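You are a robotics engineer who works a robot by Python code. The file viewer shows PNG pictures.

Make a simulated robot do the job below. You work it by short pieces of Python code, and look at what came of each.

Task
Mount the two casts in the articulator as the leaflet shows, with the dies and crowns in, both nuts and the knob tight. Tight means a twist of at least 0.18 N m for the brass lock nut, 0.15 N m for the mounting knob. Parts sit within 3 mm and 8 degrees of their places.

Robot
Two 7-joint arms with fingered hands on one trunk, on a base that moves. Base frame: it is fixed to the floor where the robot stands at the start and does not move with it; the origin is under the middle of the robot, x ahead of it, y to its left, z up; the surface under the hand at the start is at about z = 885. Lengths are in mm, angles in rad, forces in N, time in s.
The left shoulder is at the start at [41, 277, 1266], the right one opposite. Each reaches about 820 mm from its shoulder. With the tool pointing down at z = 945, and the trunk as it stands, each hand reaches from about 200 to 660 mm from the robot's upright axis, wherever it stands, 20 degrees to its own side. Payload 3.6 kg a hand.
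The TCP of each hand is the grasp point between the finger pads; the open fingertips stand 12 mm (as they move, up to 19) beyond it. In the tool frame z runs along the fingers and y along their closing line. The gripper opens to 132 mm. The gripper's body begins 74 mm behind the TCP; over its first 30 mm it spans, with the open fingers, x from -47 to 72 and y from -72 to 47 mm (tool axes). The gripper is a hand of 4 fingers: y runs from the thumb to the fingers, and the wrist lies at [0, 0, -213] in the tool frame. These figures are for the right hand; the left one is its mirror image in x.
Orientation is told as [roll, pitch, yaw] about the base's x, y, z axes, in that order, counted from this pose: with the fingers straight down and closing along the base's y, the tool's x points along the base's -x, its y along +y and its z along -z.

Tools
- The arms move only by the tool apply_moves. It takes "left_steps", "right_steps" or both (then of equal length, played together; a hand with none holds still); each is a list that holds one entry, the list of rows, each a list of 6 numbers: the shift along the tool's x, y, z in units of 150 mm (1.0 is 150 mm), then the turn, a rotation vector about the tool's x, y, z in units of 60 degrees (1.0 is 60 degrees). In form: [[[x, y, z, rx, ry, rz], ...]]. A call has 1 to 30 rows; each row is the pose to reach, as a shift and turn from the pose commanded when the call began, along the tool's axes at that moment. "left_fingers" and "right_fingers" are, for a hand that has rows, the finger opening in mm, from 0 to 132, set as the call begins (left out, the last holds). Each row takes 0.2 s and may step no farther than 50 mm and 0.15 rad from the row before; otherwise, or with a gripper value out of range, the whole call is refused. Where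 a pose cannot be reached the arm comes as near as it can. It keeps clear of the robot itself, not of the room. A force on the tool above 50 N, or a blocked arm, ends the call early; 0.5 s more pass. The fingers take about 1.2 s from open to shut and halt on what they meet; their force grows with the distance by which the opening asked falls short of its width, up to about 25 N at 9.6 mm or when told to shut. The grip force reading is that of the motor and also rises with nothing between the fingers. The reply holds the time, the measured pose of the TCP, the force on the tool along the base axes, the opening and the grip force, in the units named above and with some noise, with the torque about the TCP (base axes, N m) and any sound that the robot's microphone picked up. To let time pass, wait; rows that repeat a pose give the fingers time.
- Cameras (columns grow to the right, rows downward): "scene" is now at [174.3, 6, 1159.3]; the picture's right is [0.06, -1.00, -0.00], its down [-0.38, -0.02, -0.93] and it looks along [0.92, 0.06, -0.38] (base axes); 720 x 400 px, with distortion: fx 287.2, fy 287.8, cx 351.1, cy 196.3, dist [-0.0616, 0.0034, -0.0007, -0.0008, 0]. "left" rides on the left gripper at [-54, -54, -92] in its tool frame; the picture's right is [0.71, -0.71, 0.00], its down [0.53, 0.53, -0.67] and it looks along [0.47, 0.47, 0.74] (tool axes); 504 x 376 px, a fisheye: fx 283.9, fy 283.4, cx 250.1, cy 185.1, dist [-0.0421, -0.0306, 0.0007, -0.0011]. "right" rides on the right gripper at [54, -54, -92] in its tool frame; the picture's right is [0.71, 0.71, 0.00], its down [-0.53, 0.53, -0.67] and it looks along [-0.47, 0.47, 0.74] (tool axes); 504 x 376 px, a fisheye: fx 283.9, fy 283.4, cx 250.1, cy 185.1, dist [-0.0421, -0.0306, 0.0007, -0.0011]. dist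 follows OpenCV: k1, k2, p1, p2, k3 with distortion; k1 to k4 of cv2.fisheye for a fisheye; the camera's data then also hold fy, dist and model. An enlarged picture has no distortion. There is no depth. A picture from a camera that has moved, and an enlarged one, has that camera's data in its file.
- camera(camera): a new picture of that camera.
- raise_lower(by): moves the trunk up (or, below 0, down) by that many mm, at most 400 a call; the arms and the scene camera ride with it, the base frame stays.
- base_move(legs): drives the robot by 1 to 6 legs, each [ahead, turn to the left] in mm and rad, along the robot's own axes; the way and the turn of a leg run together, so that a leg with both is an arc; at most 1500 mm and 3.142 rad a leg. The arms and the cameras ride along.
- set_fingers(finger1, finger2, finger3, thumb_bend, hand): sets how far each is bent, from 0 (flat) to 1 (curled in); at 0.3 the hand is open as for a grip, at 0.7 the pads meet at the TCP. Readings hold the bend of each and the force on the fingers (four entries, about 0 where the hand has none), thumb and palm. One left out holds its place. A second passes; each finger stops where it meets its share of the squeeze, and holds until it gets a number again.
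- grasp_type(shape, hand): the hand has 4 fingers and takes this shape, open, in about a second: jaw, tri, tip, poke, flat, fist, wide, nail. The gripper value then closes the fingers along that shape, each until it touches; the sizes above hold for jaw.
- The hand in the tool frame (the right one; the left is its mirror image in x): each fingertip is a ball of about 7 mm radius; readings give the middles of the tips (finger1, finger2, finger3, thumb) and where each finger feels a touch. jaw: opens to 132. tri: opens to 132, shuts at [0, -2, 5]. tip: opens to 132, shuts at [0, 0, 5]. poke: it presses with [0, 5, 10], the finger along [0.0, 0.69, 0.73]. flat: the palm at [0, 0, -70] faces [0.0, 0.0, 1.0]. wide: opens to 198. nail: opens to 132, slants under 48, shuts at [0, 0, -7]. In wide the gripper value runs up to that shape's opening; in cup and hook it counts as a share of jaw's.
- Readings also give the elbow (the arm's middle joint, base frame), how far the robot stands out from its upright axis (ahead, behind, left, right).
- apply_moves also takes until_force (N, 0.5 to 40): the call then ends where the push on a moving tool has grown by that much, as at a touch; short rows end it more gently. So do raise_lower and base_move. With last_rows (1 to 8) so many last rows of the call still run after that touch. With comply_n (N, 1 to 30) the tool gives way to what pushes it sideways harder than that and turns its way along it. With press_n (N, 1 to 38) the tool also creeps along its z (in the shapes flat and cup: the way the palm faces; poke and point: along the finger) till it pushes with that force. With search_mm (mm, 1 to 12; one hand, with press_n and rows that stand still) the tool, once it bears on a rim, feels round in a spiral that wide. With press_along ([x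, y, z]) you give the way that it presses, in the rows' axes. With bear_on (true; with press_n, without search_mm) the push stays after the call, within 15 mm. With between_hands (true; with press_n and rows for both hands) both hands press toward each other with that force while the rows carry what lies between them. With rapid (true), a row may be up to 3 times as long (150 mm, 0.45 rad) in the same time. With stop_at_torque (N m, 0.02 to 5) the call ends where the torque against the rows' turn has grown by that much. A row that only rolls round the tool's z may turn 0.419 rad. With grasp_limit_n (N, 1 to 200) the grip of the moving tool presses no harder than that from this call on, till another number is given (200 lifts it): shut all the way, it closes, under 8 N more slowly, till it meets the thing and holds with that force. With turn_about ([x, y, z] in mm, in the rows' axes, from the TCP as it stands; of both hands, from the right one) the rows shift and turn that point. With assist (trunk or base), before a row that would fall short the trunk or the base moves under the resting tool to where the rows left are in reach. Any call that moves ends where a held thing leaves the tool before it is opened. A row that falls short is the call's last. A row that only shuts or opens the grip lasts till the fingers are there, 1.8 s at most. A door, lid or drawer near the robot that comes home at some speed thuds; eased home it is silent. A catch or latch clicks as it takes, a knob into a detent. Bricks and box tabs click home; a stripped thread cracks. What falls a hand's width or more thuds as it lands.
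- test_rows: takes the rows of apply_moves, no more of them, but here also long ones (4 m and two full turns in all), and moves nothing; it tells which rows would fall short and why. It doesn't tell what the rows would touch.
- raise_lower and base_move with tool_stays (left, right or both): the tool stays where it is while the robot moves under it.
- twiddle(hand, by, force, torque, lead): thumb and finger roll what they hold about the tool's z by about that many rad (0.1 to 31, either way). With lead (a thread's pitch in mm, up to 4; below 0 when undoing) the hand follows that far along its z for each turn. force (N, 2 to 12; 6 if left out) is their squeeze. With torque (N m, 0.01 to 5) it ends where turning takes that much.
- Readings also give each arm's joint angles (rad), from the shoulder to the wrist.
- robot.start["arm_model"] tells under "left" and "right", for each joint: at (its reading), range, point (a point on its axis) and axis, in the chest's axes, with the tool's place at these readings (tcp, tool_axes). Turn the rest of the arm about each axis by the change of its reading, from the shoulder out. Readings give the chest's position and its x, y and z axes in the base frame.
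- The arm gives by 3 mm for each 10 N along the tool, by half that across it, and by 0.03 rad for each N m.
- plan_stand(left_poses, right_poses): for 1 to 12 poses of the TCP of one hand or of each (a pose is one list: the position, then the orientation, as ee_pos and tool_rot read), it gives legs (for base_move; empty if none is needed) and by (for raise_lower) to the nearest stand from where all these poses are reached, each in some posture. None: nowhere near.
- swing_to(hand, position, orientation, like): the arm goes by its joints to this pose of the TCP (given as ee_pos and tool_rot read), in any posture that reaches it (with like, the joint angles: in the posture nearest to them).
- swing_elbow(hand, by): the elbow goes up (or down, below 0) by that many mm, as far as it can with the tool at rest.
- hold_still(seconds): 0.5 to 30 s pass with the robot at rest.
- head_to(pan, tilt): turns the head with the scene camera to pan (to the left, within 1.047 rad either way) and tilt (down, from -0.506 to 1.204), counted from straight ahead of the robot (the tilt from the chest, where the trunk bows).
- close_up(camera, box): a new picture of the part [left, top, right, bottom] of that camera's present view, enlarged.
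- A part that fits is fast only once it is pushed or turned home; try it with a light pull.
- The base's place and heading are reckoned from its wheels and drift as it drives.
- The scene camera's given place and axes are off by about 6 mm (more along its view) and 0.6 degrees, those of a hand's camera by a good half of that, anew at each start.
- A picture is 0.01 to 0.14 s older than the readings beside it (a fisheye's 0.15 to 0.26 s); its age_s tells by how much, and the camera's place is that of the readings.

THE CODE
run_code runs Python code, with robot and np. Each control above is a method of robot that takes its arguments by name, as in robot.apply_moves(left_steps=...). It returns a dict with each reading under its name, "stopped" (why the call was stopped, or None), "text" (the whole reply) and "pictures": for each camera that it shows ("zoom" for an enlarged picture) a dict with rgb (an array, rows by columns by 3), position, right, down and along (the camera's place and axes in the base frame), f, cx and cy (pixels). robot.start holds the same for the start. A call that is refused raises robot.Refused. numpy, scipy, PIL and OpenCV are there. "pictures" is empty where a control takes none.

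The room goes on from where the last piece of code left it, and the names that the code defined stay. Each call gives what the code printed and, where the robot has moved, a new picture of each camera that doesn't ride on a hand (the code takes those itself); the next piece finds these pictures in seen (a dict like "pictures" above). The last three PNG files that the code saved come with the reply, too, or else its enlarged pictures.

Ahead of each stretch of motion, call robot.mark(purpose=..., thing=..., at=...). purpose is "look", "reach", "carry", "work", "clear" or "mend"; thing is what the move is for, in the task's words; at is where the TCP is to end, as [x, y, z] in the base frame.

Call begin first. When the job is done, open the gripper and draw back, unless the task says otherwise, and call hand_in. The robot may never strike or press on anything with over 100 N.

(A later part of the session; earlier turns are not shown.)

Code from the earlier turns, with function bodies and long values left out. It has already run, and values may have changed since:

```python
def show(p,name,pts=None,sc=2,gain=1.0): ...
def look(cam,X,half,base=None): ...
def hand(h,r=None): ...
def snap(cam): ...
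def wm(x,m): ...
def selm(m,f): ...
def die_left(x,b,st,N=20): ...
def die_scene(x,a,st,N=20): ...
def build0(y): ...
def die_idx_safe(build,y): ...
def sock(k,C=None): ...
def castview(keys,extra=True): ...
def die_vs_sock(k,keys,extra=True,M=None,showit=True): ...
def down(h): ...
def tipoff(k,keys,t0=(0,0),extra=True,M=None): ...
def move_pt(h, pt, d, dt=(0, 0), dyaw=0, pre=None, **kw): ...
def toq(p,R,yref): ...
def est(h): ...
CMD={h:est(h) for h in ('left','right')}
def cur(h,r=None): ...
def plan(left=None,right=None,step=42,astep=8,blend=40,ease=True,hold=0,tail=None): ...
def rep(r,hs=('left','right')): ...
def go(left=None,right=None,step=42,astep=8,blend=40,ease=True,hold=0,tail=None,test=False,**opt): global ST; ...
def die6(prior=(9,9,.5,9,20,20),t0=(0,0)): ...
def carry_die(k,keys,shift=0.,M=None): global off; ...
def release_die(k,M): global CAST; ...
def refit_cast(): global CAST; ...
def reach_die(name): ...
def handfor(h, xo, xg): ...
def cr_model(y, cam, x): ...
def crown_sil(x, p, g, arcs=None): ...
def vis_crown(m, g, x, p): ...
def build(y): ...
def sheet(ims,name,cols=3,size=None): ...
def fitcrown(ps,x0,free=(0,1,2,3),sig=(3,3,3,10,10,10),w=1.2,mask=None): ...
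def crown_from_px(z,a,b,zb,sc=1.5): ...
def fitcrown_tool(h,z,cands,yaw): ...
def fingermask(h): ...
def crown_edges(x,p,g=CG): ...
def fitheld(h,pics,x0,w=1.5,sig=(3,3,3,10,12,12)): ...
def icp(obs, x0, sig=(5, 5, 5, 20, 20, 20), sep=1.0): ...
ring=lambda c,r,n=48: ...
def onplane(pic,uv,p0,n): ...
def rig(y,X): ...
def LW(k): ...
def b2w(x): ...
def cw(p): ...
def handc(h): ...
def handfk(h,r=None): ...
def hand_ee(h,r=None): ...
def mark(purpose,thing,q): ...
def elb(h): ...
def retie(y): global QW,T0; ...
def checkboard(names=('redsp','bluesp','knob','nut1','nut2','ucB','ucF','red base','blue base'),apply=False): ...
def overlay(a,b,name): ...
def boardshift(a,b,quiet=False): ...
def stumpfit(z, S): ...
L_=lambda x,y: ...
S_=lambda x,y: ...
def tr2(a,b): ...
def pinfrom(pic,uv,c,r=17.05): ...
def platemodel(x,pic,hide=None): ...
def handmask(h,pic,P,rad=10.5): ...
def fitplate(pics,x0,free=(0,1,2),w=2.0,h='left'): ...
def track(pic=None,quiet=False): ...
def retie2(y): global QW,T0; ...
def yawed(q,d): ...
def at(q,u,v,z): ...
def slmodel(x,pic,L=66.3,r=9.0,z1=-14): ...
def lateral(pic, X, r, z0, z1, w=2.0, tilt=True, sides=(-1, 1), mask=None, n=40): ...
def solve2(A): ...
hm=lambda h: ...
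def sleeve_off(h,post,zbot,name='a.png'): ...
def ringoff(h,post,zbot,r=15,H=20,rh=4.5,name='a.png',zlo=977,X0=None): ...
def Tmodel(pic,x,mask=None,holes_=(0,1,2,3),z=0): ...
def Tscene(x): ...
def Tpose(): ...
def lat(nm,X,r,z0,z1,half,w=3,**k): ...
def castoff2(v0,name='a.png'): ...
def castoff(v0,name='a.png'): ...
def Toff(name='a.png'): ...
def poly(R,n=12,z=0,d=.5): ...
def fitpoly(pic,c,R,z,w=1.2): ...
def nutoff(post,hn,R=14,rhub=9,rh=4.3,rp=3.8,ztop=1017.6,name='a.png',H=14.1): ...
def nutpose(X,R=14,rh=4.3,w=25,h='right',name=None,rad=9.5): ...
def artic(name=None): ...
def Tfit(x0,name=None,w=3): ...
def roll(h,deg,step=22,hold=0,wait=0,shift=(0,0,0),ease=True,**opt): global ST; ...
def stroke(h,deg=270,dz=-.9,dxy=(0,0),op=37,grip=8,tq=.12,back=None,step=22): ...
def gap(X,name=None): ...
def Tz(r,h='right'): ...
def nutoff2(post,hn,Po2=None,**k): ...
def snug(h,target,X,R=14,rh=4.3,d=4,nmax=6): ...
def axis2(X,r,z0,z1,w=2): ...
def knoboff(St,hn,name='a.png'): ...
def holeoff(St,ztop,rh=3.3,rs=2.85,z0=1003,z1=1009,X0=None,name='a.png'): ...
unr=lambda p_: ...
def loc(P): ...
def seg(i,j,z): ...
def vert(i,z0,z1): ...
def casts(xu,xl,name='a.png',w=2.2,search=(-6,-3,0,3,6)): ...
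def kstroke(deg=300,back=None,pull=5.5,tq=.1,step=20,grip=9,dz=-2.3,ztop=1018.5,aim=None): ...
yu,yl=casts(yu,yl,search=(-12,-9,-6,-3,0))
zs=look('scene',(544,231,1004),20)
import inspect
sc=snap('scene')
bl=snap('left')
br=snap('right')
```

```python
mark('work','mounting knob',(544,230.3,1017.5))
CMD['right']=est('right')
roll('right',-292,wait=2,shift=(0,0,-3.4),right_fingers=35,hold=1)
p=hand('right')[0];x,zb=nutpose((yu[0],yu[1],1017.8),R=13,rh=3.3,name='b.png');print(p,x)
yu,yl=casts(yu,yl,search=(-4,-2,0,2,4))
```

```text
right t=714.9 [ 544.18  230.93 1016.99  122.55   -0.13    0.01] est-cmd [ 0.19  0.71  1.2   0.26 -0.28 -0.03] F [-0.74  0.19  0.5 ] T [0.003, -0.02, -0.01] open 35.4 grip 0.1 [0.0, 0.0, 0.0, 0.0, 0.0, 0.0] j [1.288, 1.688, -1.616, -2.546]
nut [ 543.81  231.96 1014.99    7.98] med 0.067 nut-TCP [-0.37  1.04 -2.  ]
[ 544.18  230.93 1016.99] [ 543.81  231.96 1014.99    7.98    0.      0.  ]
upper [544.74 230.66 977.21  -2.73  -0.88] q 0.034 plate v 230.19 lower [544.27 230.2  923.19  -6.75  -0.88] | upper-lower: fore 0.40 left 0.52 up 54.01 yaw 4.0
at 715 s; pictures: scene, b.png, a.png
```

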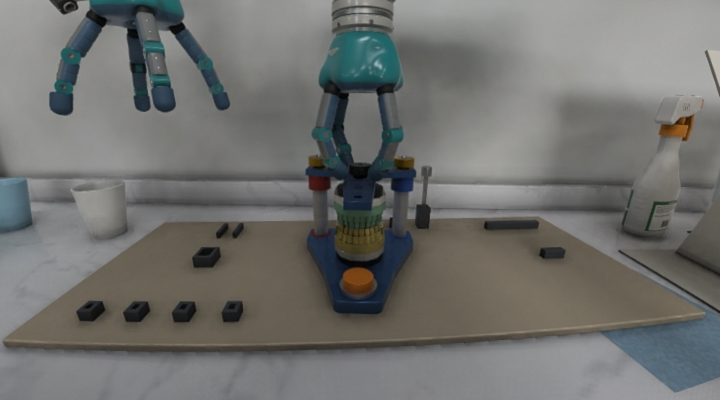

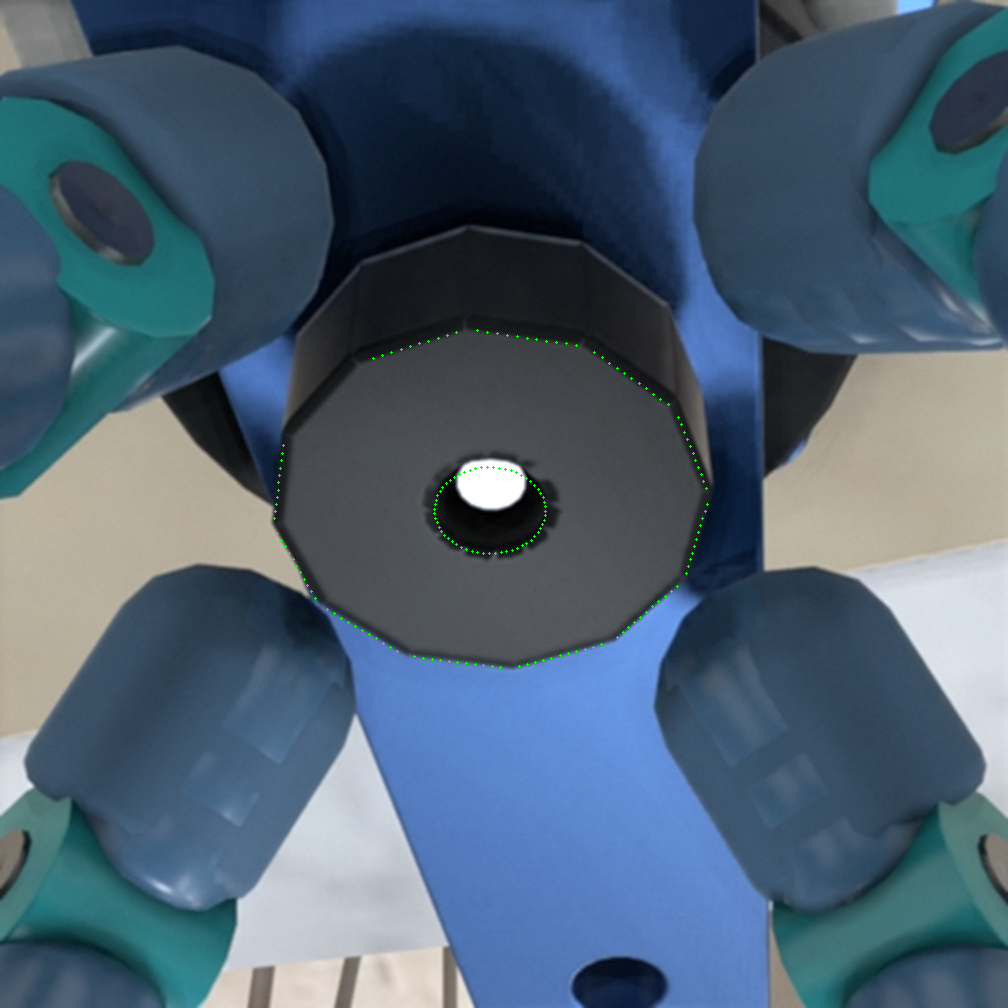

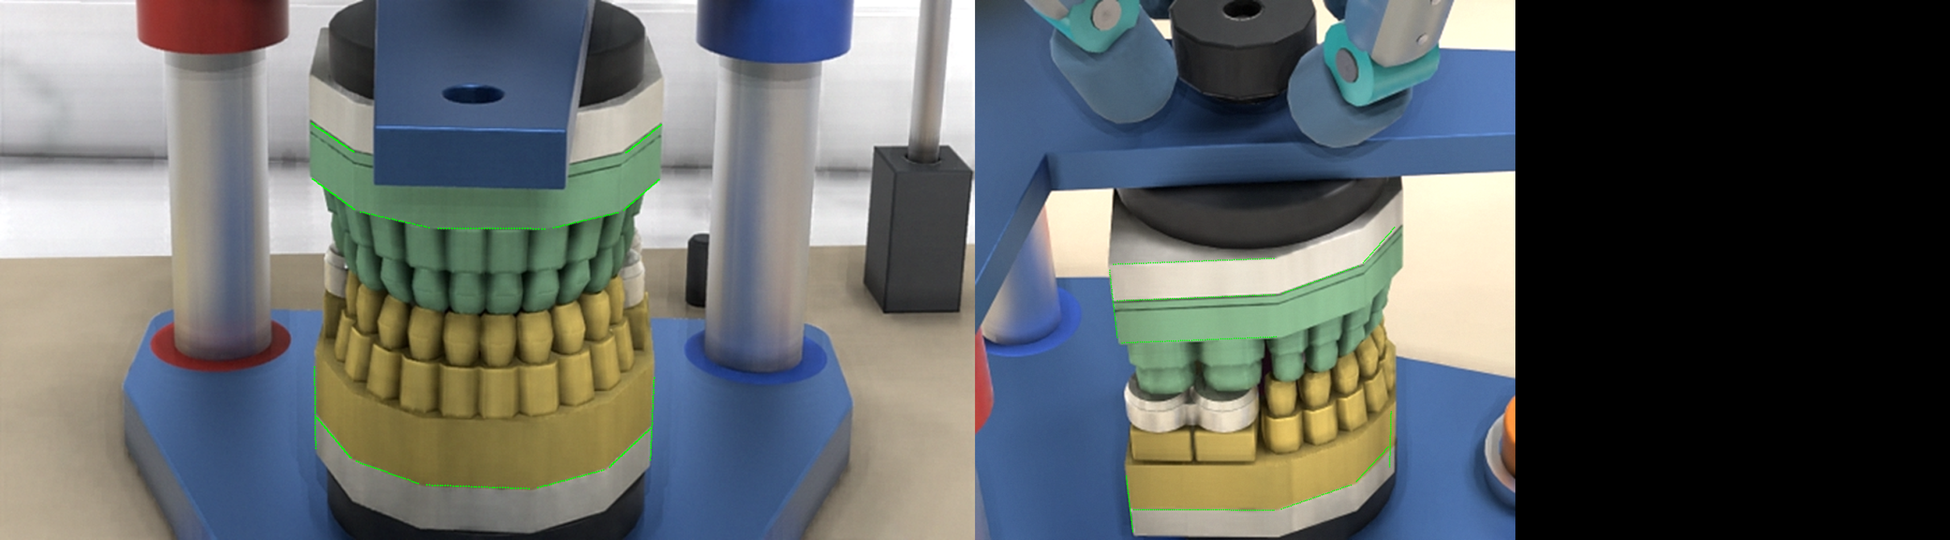

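```python
roll('right',6,step=6,wait=4,ease=False,shift=(-.3,0,0),right_fingers=0,grasp_limit_n=9)
r=roll('right',286,step=20,wait=4,hold=1,press_n=5.5,press_along=[0,0,-1],stop_at_torque=.1)
yu,yl=casts(yu,yl,search=(-6,-3,0,3))
```

```text
> right_touch: [[10.8, 0.3, 4.9], [-0.6, 12.3, 5.1], [-11.9, -1.0, 5.2], [1.6, -12.8, 5.7]]
right t=716.8 [ 542.76  230.51 1017.24  116.37   -0.1     0.06] est-cmd [-0.93  0.3   1.44  0.09 -0.24  0.01] F [ 1.22 -0.01 -0.1 ] T [-0.025, -0.034, -0.01] open 22.4 grip 8.8 [7.4, 6.1, 7.3, 0.0, 6.7, 0.1] j [1.292, 1.689, -1.618, -2.436]
  > right_touch: [[11.8, 0.8, 4.9], [-0.9, 12.6, 4.2], [-13.4, -0.9, 4.4], [1.0, -13.3, 4.3]]
right t=721.6 [ 544.25  230.73 1018.09 -169.58    0.02   -0.03] est-cmd [ 0.56  0.52  2.29  0.14 -0.13 -0.08] F [-1.9   0.51 -6.5 ] T [-0.027, 0.046, 0.04] open 21.9 grip 8.0 [7.5, 6.5, 8.0, 0.0, 6.7, 0.1] j [1.293, 1.698, -1.607, 2.553]
upper [544.85 230.24 977.    -9.83   0.37] q 0.040 plate v 230.65 lower [544.56 230.17 922.97  -6.83   0.37] | upper-lower: fore 0.28 left 0.11 up 54.04 yaw -3.0
at 722 s; pictures: scene, a.png
```

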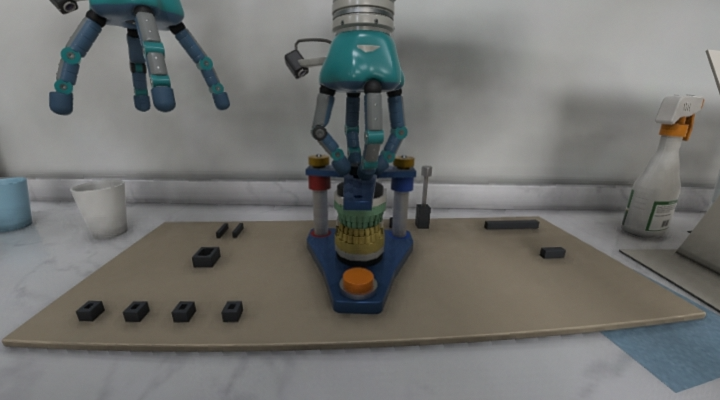

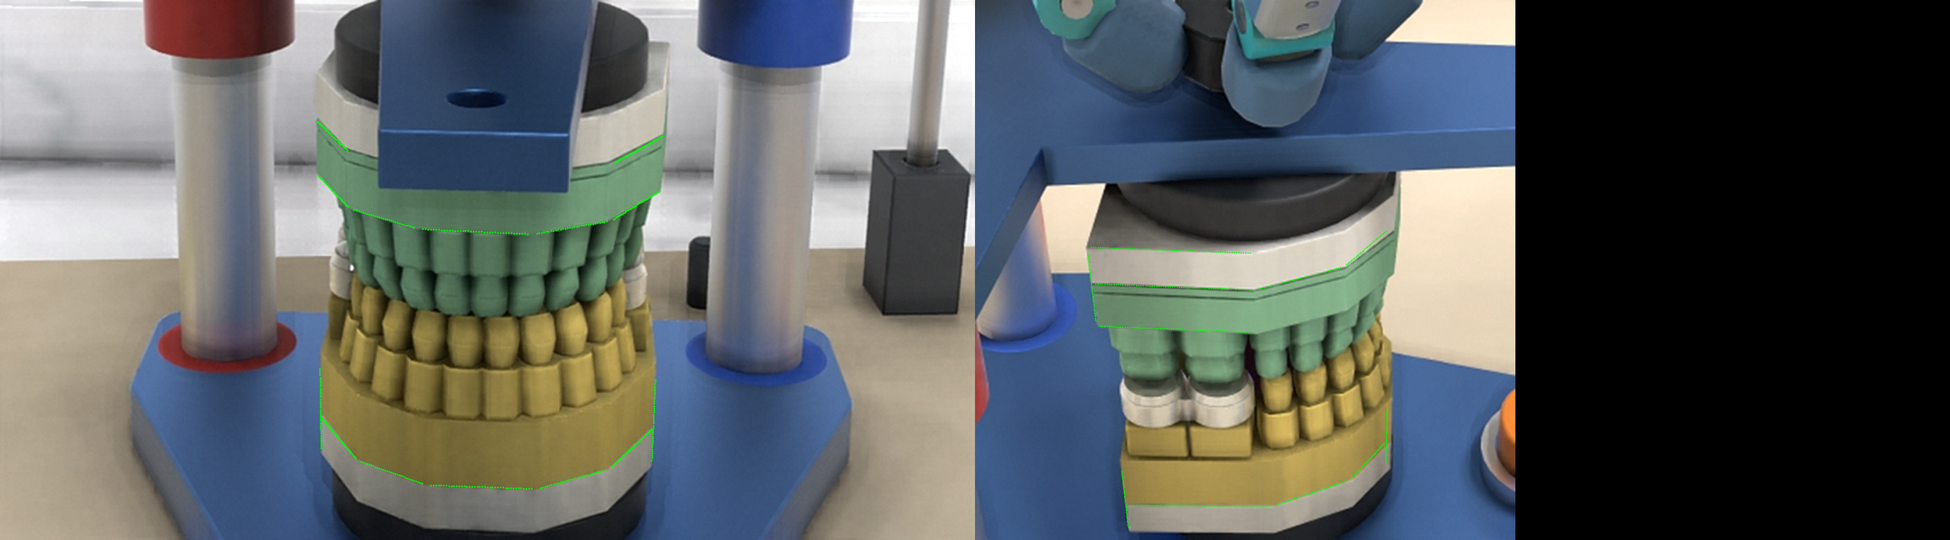

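```python
CMD['right']=est('right')
roll('right',-7,step=7,wait=1,ease=False,shift=(0,0,-2.8),hold=1)
roll('right',-285,wait=2,right_fingers=35,hold=1)
p=hand('right')[0];x,zb=nutpose((yu[0],yu[1],1016.8),R=13,rh=3.3)
yu,yl=casts(yu,yl,search=(-2,0,2,4,6))
```

```text
> right_touch: [[12.3, 1.5, 5.0], [-1.5, 12.0, 5.4], [-13.1, -1.8, 5.8], [1.6, -11.9, 3.8]]
right t=722.8 [ 544.17  230.63 1017.07 -162.89    0.18   -0.08] est-cmd [-0.08 -0.1   1.78 -0.31  0.16 -0.05] F [-0.68 -0.21  0.  ] T [-0.014, 0.028, 0.0] open 22.3 grip 8.6 [8.8, 6.9, 8.5, 0.1, 7.5, 0.0] j [1.292, 1.689, -1.609, 2.435]
right t=727.1 [ 543.38  230.2  1016.79  122.77    0.24   -0.13] est-cmd [-0.87 -0.54  1.5   0.35  0.22 -0.1 ] F [ 0.71  0.01 -0.6 ] T [-0.02, -0.003, 0.02] open 35.7 grip 0.1 [0.0, 0.0, 0.0, 0.1, 0.0, 0.0] j [1.297, 1.593, -1.686, -2.541]
nut [ 542.89  230.25 1014.81   18.84] med 0.056 nut-TCP [-0.48  0.05 -1.97]
upper [544.5  230.4  977.25  -9.6    0.05] q 0.032 plate v 230.57 lower [544.29 230.09 923.21  -7.37   0.06] | upper-lower: fore 0.17 left 0.33 up 54.04 yaw -2.2
at 727 s; pictures: scene, a.png
```

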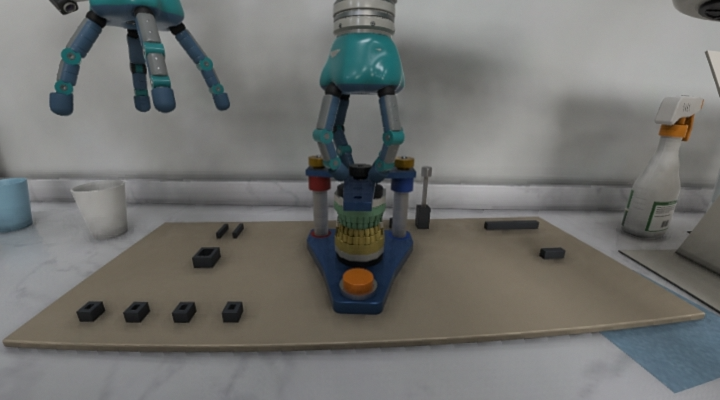

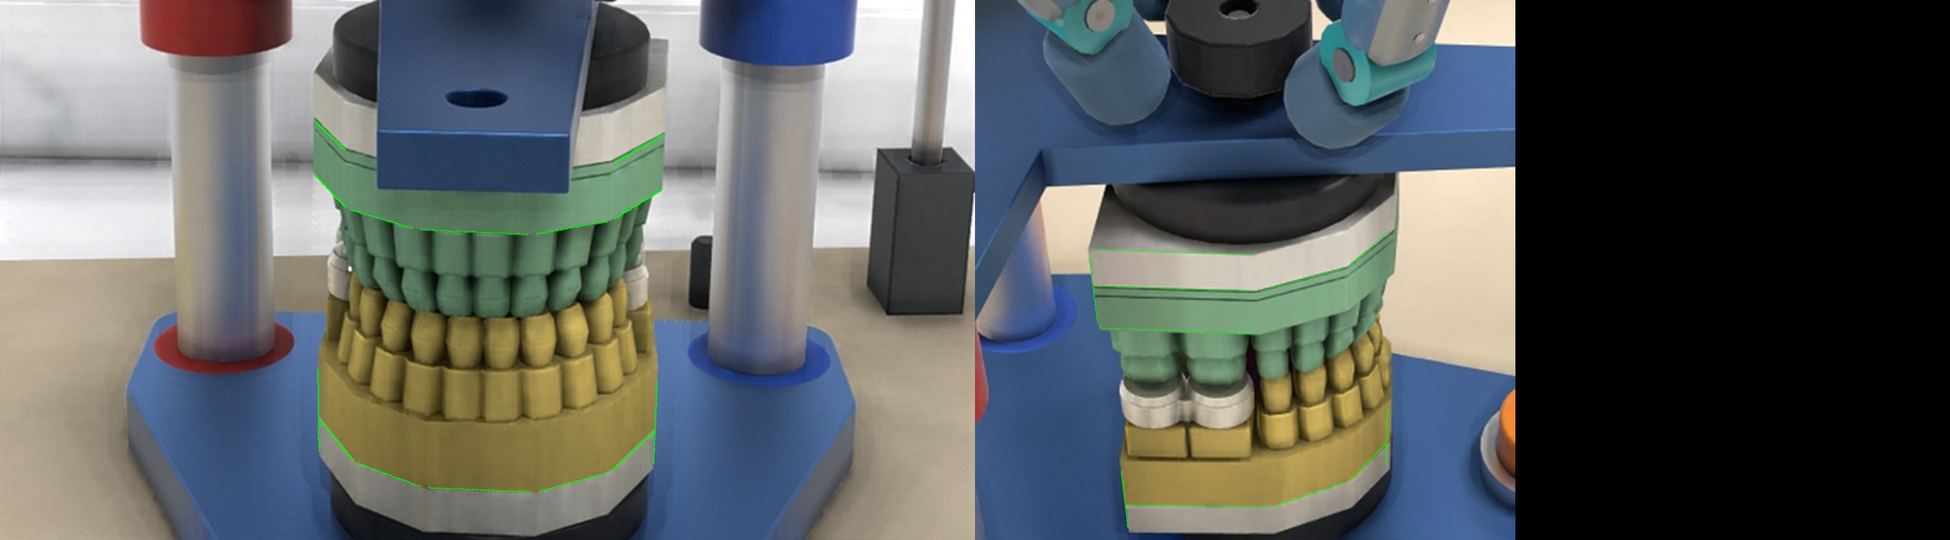

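```python
roll('right',0.01,wait=3,ease=False,shift=(.2,.1,-.3),right_fingers=0,grasp_limit_n=9)
r=roll('right',292,step=20,wait=4,hold=1,press_n=5.5,press_along=[0,0,-1],stop_at_torque=.1)
yu,yl=casts(yu,yl,search=(-6,-3,0,3))
```

```text
> right_touch: [[10.7, 0.1, 4.9], [0.3, 12.7, 5.1], [-13.1, 0.2, 5.3], [-0.2, -11.9, 5.1]]
right t=729.2 [ 544.24  230.67 1016.75  122.49    0.16   -0.17] est-cmd [-0.2  -0.16  1.76  0.08  0.14 -0.14] F [ 1.25 -1.53  0.  ] T [-0.036, -0.026, -0.01] open 21.1 grip 9.1 [8.8, 7.1, 8.0, 0.1, 7.7, 0.0] j [1.293, 1.592, -1.686, -2.538]
  > right_touch: [[11.2, 0.3, 5.1], [0.1, 12.2, 3.5], [-11.7, -0.2, 4.8], [0.0, -11.6, 4.6]]
right t=733.7 [ 545.47  230.92 1017.55 -169.86   -0.01   -0.37] est-cmd [ 1.02  0.08  2.57 -0.27 -0.03 -0.33] F [ 1.22 -1.33 -6.8 ] T [0.005, 0.031, 0.06] open 19.8 grip 9.1 [8.2, 6.7, 6.7, 0.0, 6.1, 0.1] j [1.29, 1.447, -1.806, 2.56]
upper [547.56 230.22 976.74  -6.15   0.24] q 0.036 plate v 231.44 lower [545.92 230.24 922.72  -6.99   0.24] | upper-lower: fore 1.62 left 0.18 up 54.02 yaw 0.8
at 734 s; pictures: scene, a.png
```

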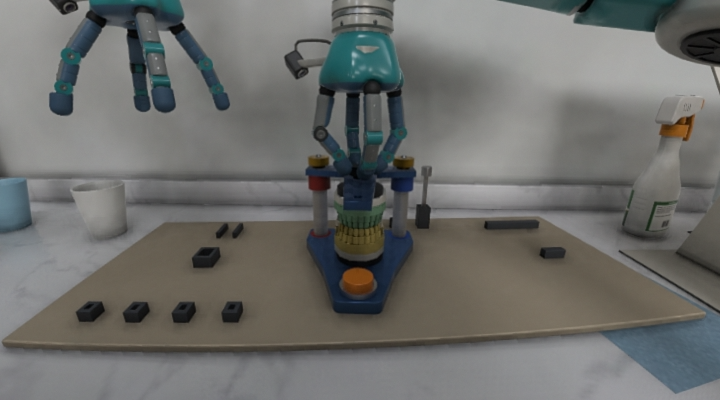

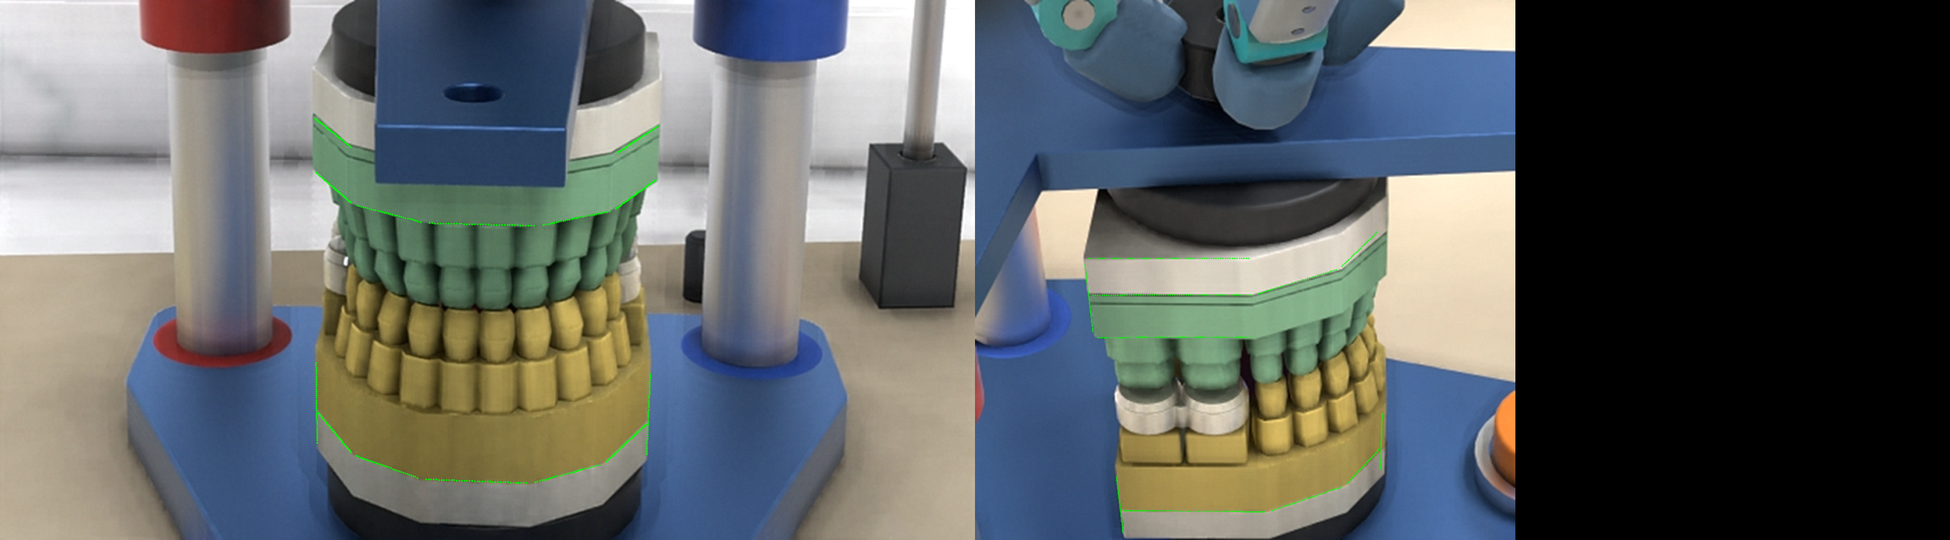

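```python
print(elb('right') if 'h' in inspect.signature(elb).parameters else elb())
CMD['right']=est('right')
roll('right',0.01,wait=2,ease=False,shift=(-1.2,0,-2.6),hold=1)
yu,yl=casts(yu,yl,search=(-3,0,3))
```

```text
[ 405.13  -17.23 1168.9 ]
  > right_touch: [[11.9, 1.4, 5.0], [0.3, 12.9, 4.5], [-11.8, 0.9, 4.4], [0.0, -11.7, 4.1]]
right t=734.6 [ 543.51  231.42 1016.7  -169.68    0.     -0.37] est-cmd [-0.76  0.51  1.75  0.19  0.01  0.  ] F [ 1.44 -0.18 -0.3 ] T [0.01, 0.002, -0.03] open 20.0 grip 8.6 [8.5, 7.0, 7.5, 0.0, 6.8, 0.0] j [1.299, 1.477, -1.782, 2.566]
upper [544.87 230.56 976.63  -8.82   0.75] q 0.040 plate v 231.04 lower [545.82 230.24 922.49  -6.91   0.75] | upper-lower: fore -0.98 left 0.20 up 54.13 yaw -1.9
at 735 s; pictures: scene, a.png
```

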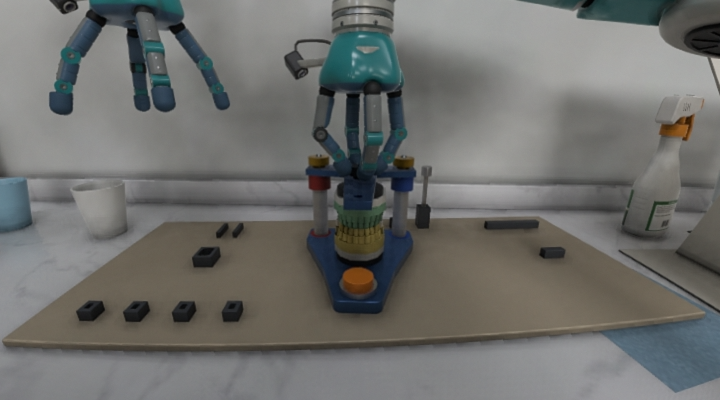

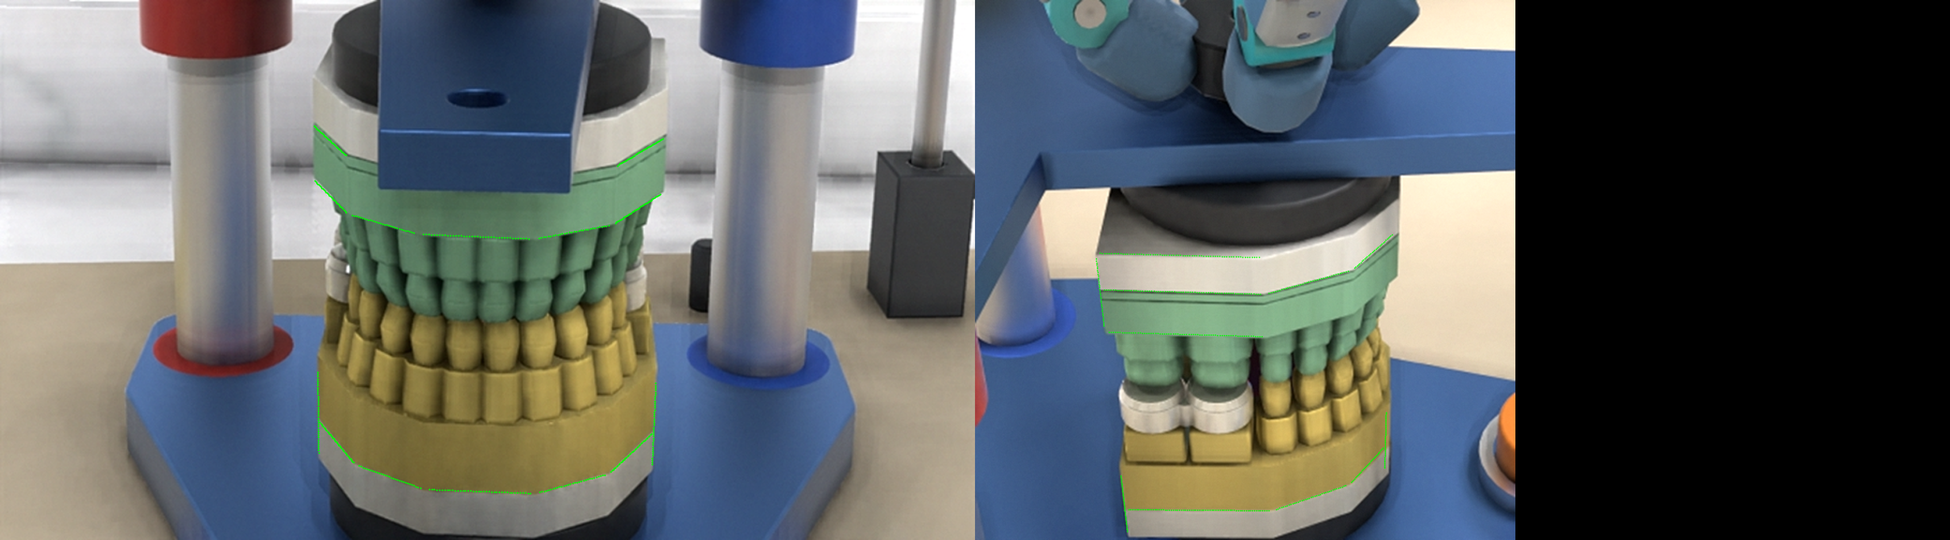

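```python
roll('right',-290,wait=2,right_fingers=35,hold=1);print(elb('right'))
p=hand('right')[0];x,zb=nutpose((yu[0],yu[1],1016),R=13,rh=3.3)
yu,yl=casts(yu,yl,search=(-3,0,3))
l_=look('left',(yu[0],yu[1],1006),22);s_=look('scene',(yu[0],yu[1],1006),25)
sheet([show(s_,None,sc=2,gain=2),show(l_,None,sc=2,gain=1.8)[::-1,::-1]],'b.png',cols=2,size=800)
```

```text
right t=739.7 [ 543.98  229.96 1018.41  120.34    0.1     0.02] est-cmd [-0.29 -0.95  3.46  0.21  0.11  0.39] F [ 0.23  1.15 -0.2 ] T [0.007, 0.021, 0.01] open 33.8 grip 0.1 [0.1, 0.0, 0.0, 0.0, 0.0, 0.0] j [1.288, 1.539, -1.745, -2.501]
[ 404.7   -16.38 1184.2 ]
nut [ 543.28  230.18 1014.05   29.78] med 0.060 nut-TCP [-0.69  0.21 -4.36]
upper [546.17 230.3  976.49  -8.16   0.58] q 0.033 plate v 230.79 lower [546.43 230.19 922.1   -6.86   0.85] | upper-lower: fore -0.28 left 0.09 up 54.38 yaw -1.3
at 740 s; pictures: scene, a.png, b.png
```

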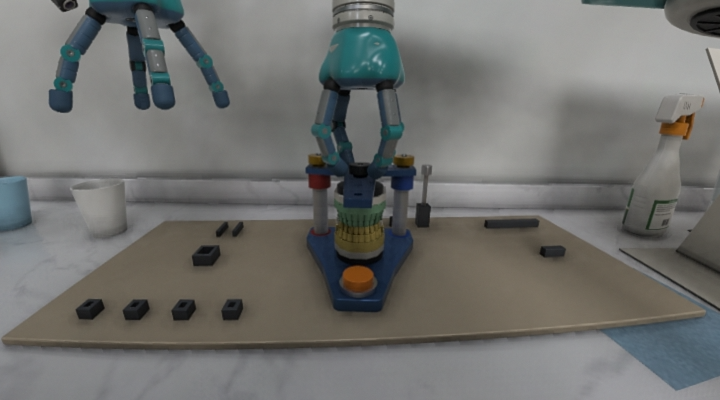

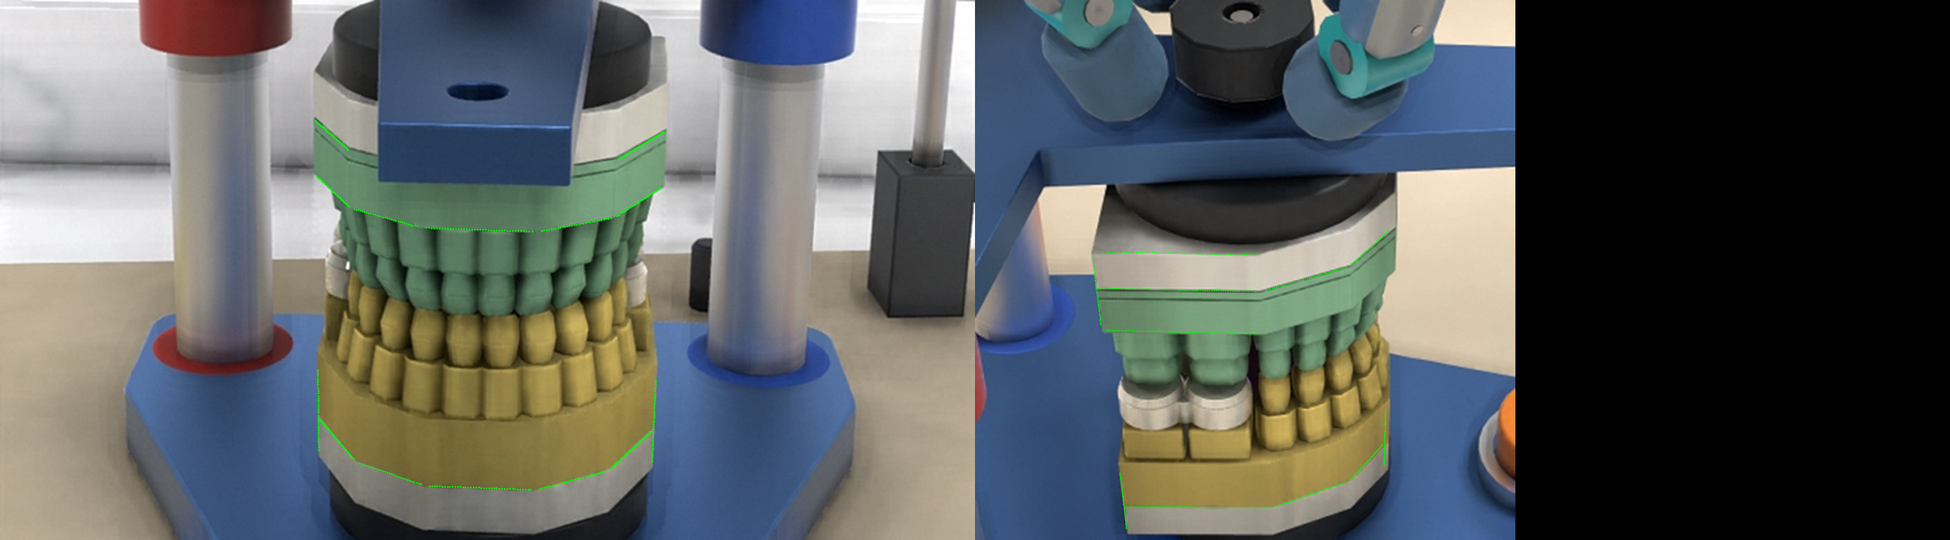

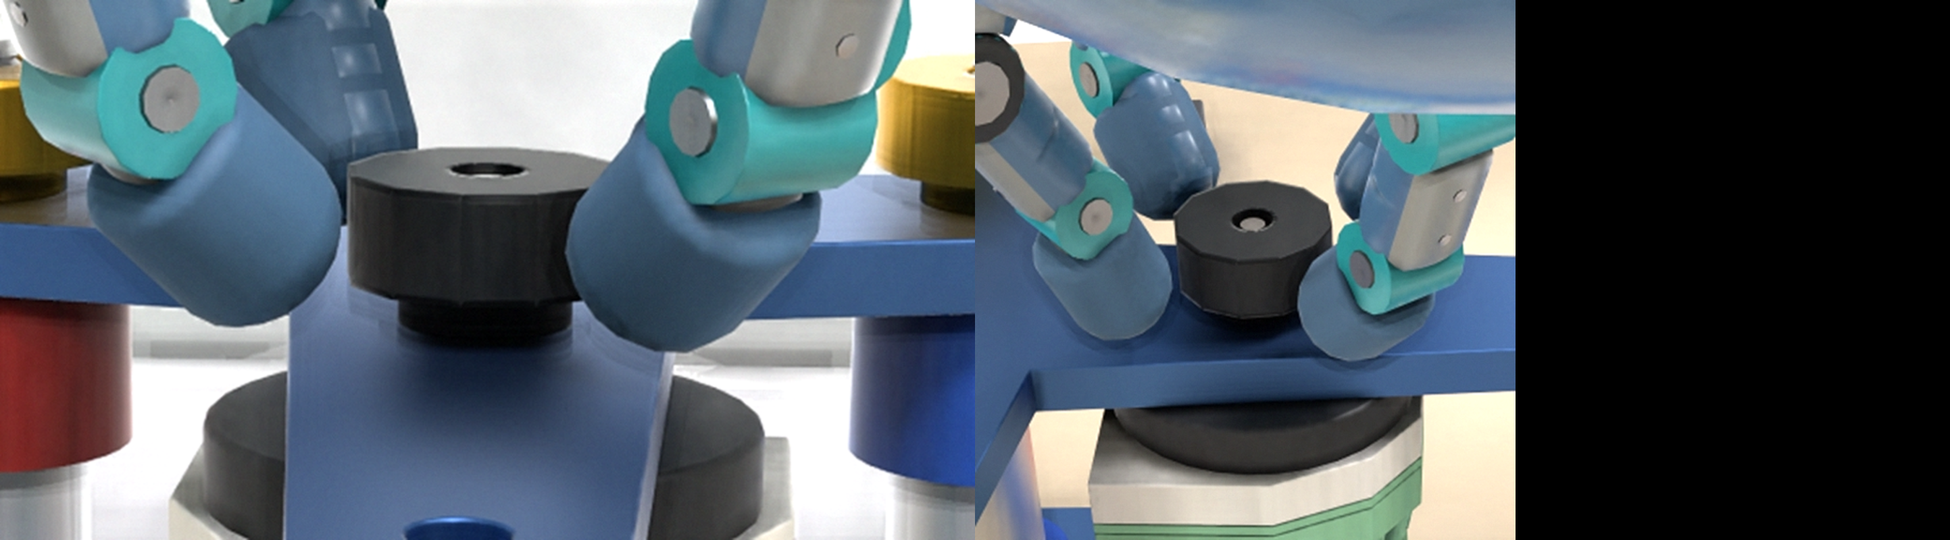

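```python
roll('right',0.01,wait=3,ease=False,shift=(.9,.2,-1.8),right_fingers=0,grasp_limit_n=10)
r=roll('right',290,step=14,wait=4,hold=1,press_n=5.5,press_along=[0,0,-1],stop_at_torque=.08)
print(elb('right'))
yu,yl=casts(yu,yl,search=(-6,-3,0,3))
```

```text
> right_touch: [[12.6, 1.9, 4.4], [-1.6, 14.3, 5.4], [-13.0, 1.2, 5.4], [0.0, -12.7, 4.1]]
right t=740.8 [ 544.71  230.17 1014.92  120.27    0.1     0.08] est-cmd [-0.46 -0.94  1.76  0.15  0.11  0.45] F [0.81 0.02 1.1 ] T [0.024, -0.027, 0.02] open 20.6 grip 9.7 [7.1, 9.0, 7.9, 0.1, 8.1, 0.1] j [1.285, 1.536, -1.74, -2.503]
  > right_touch: [[12.7, 1.5, 4.3], [-0.5, 14.0, 5.2], [-13.1, 1.3, 4.9], [-0.5, -12.7, 4.3]]
right t=746.8 [ 545.45  230.81 1015.32 -169.53    0.11   -0.28] est-cmd [ 0.29 -0.31  2.17  0.35  0.12  0.08] F [ 0.57  0.9  -3.7 ] T [-0.005, 0.03, 0.04] open 20.7 grip 10.1 [7.3, 9.8, 8.9, 0.0, 8.3, 0.0] j [1.285, 1.272, -1.939, 2.524]
[ 402.18   -6.05 1134.1 ]
upper [547.17 229.44 976.62 -14.51   0.53] q 0.039 plate v 229.24 lower [546.3  230.18 922.44  -7.01   0.53] | upper-lower: fore 0.96 left -0.63 up 54.18 yaw -7.5
at 750 s; pictures: scene, a.png
```

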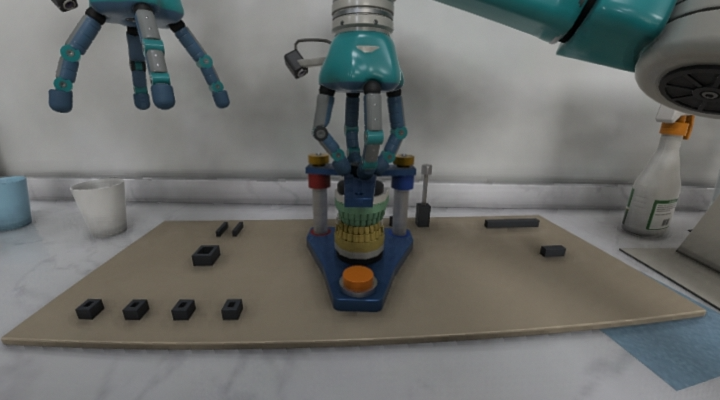

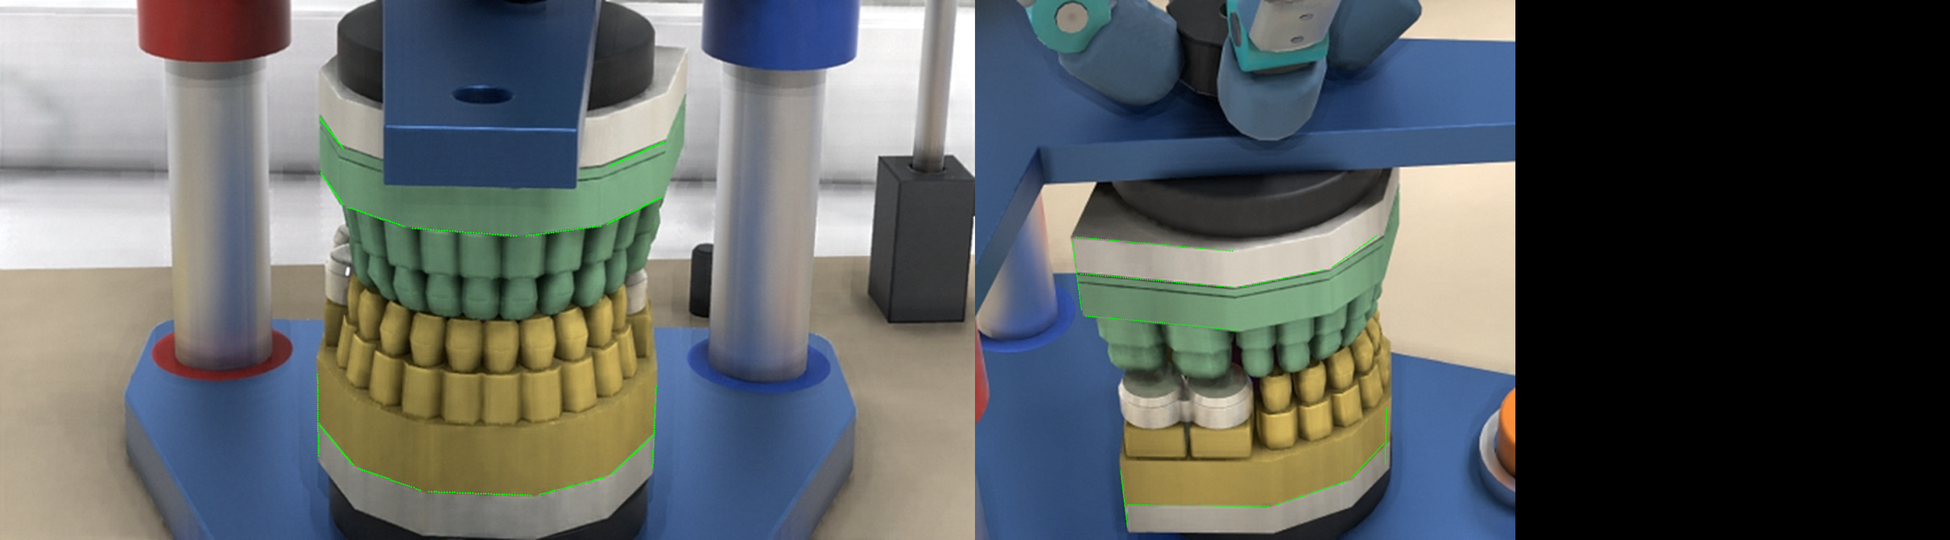

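```python
mark('mend','upper cast',(545,231,1015))
CMD['right']=est('right')
roll('right',-13,step=7,wait=1,ease=False,shift=(-.3,.3,-1.3),hold=2)
yu,yl=casts(yu,yl,search=(0,3,6,9,12))
```

```text
> right_mean force: [-0.26, 0.13, 0.33]
  > right_touch: [[11.5, 0.5, 4.2], [-1.2, 13.5, 4.1], [-13.6, -1.3, 5.1], [1.2, -11.4, 5.6]]
right t=751.5 [ 545.36  231.29 1015.39 -156.59    0.11   -0.11] est-cmd [ 0.2   0.18  1.36 -0.06 -0.01  0.17] F [-0.1  -0.02  0.4 ] T [0.02, 0.003, 0.0] open 20.7 grip 9.9 [8.3, 9.5, 8.3, 0.0, 8.5, 0.0] j [1.281, 1.433, -1.819, 2.323]
upper [547.38 230.24 976.55 -14.21   0.55] q 0.039 plate v 229.93 lower [546.32 230.17 922.25  -7.06   0.75] | upper-lower: fore 1.04 left 0.20 up 54.30 yaw -7.2
at 752 s; pictures: scene, a.png
```

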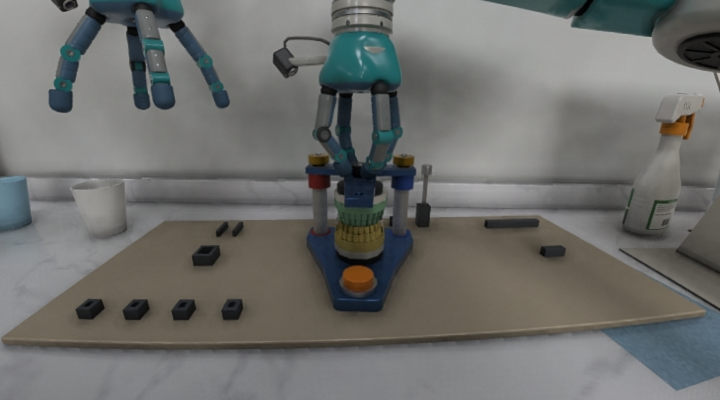

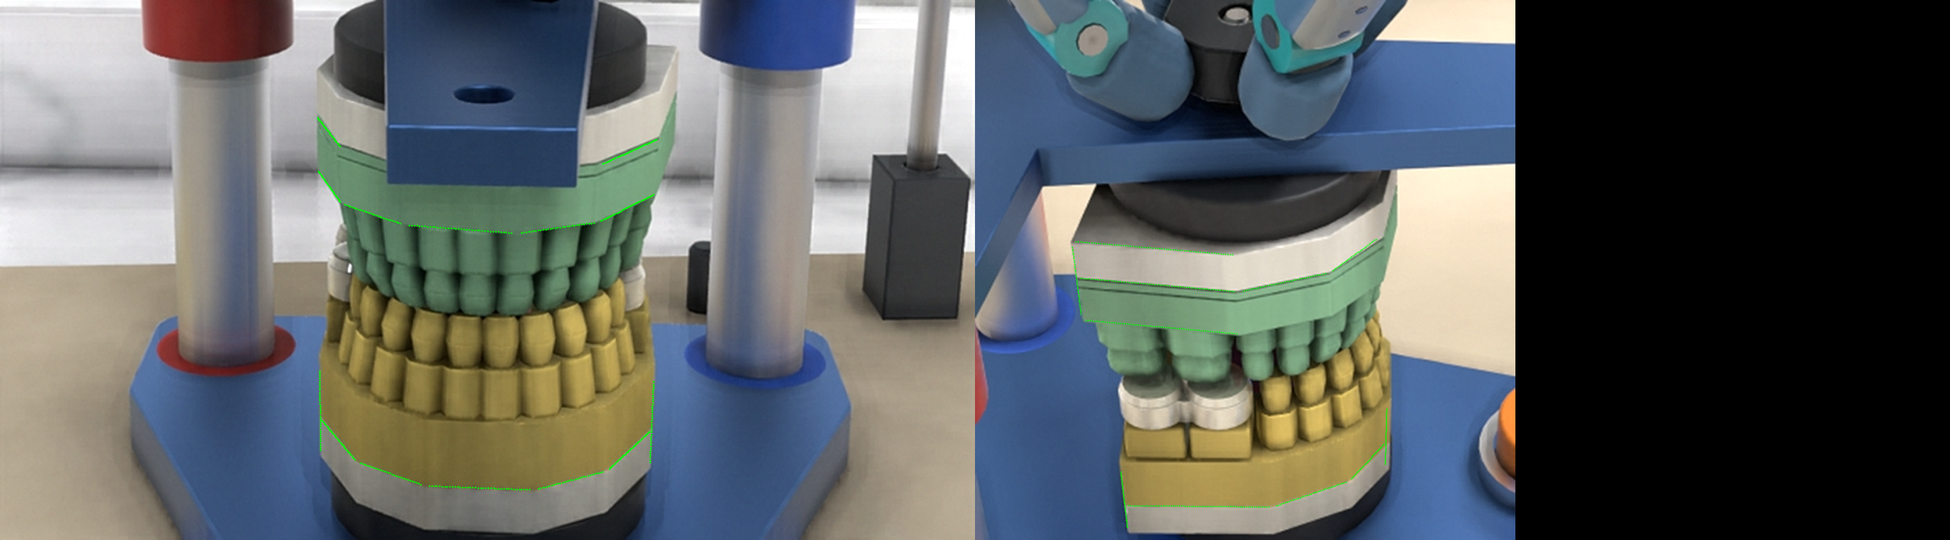

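```python
roll('right',-10,step=5,wait=0,ease=False,shift=(-.6,0,0),hold=2)
yu,yl=casts(yu,yl,search=(0,3,6,9,12))
```

```text
> right_mean force: [-0.46, 0.0, 0.2]
  > right_touch: [[11.8, 0.1, 5.2], [-0.3, 12.6, 4.8], [-12.8, -1.0, 4.9], [0.3, -12.3, 4.7]]
right t=753.2 [ 544.55  232.66 1014.98 -146.88    0.18    0.  ] est-cmd [-0.01  1.55  0.96 -0.35  0.07  0.28] F [-0.69 -1.42 -0.3 ] T [-0.015, -0.033, 0.0] open 20.7 grip 10.2 [8.3, 9.6, 8.3, 0.1, 8.5, 0.1] j [1.285, 1.491, -1.772, 2.159]
upper [546.98 230.5  976.51  -7.73   0.31] q 0.039 plate v 230.92 lower [546.02 230.2  922.28  -6.79   0.3 ] | upper-lower: fore 0.91 left 0.41 up 54.23 yaw -0.9
at 753 s; pictures: scene, a.png
```

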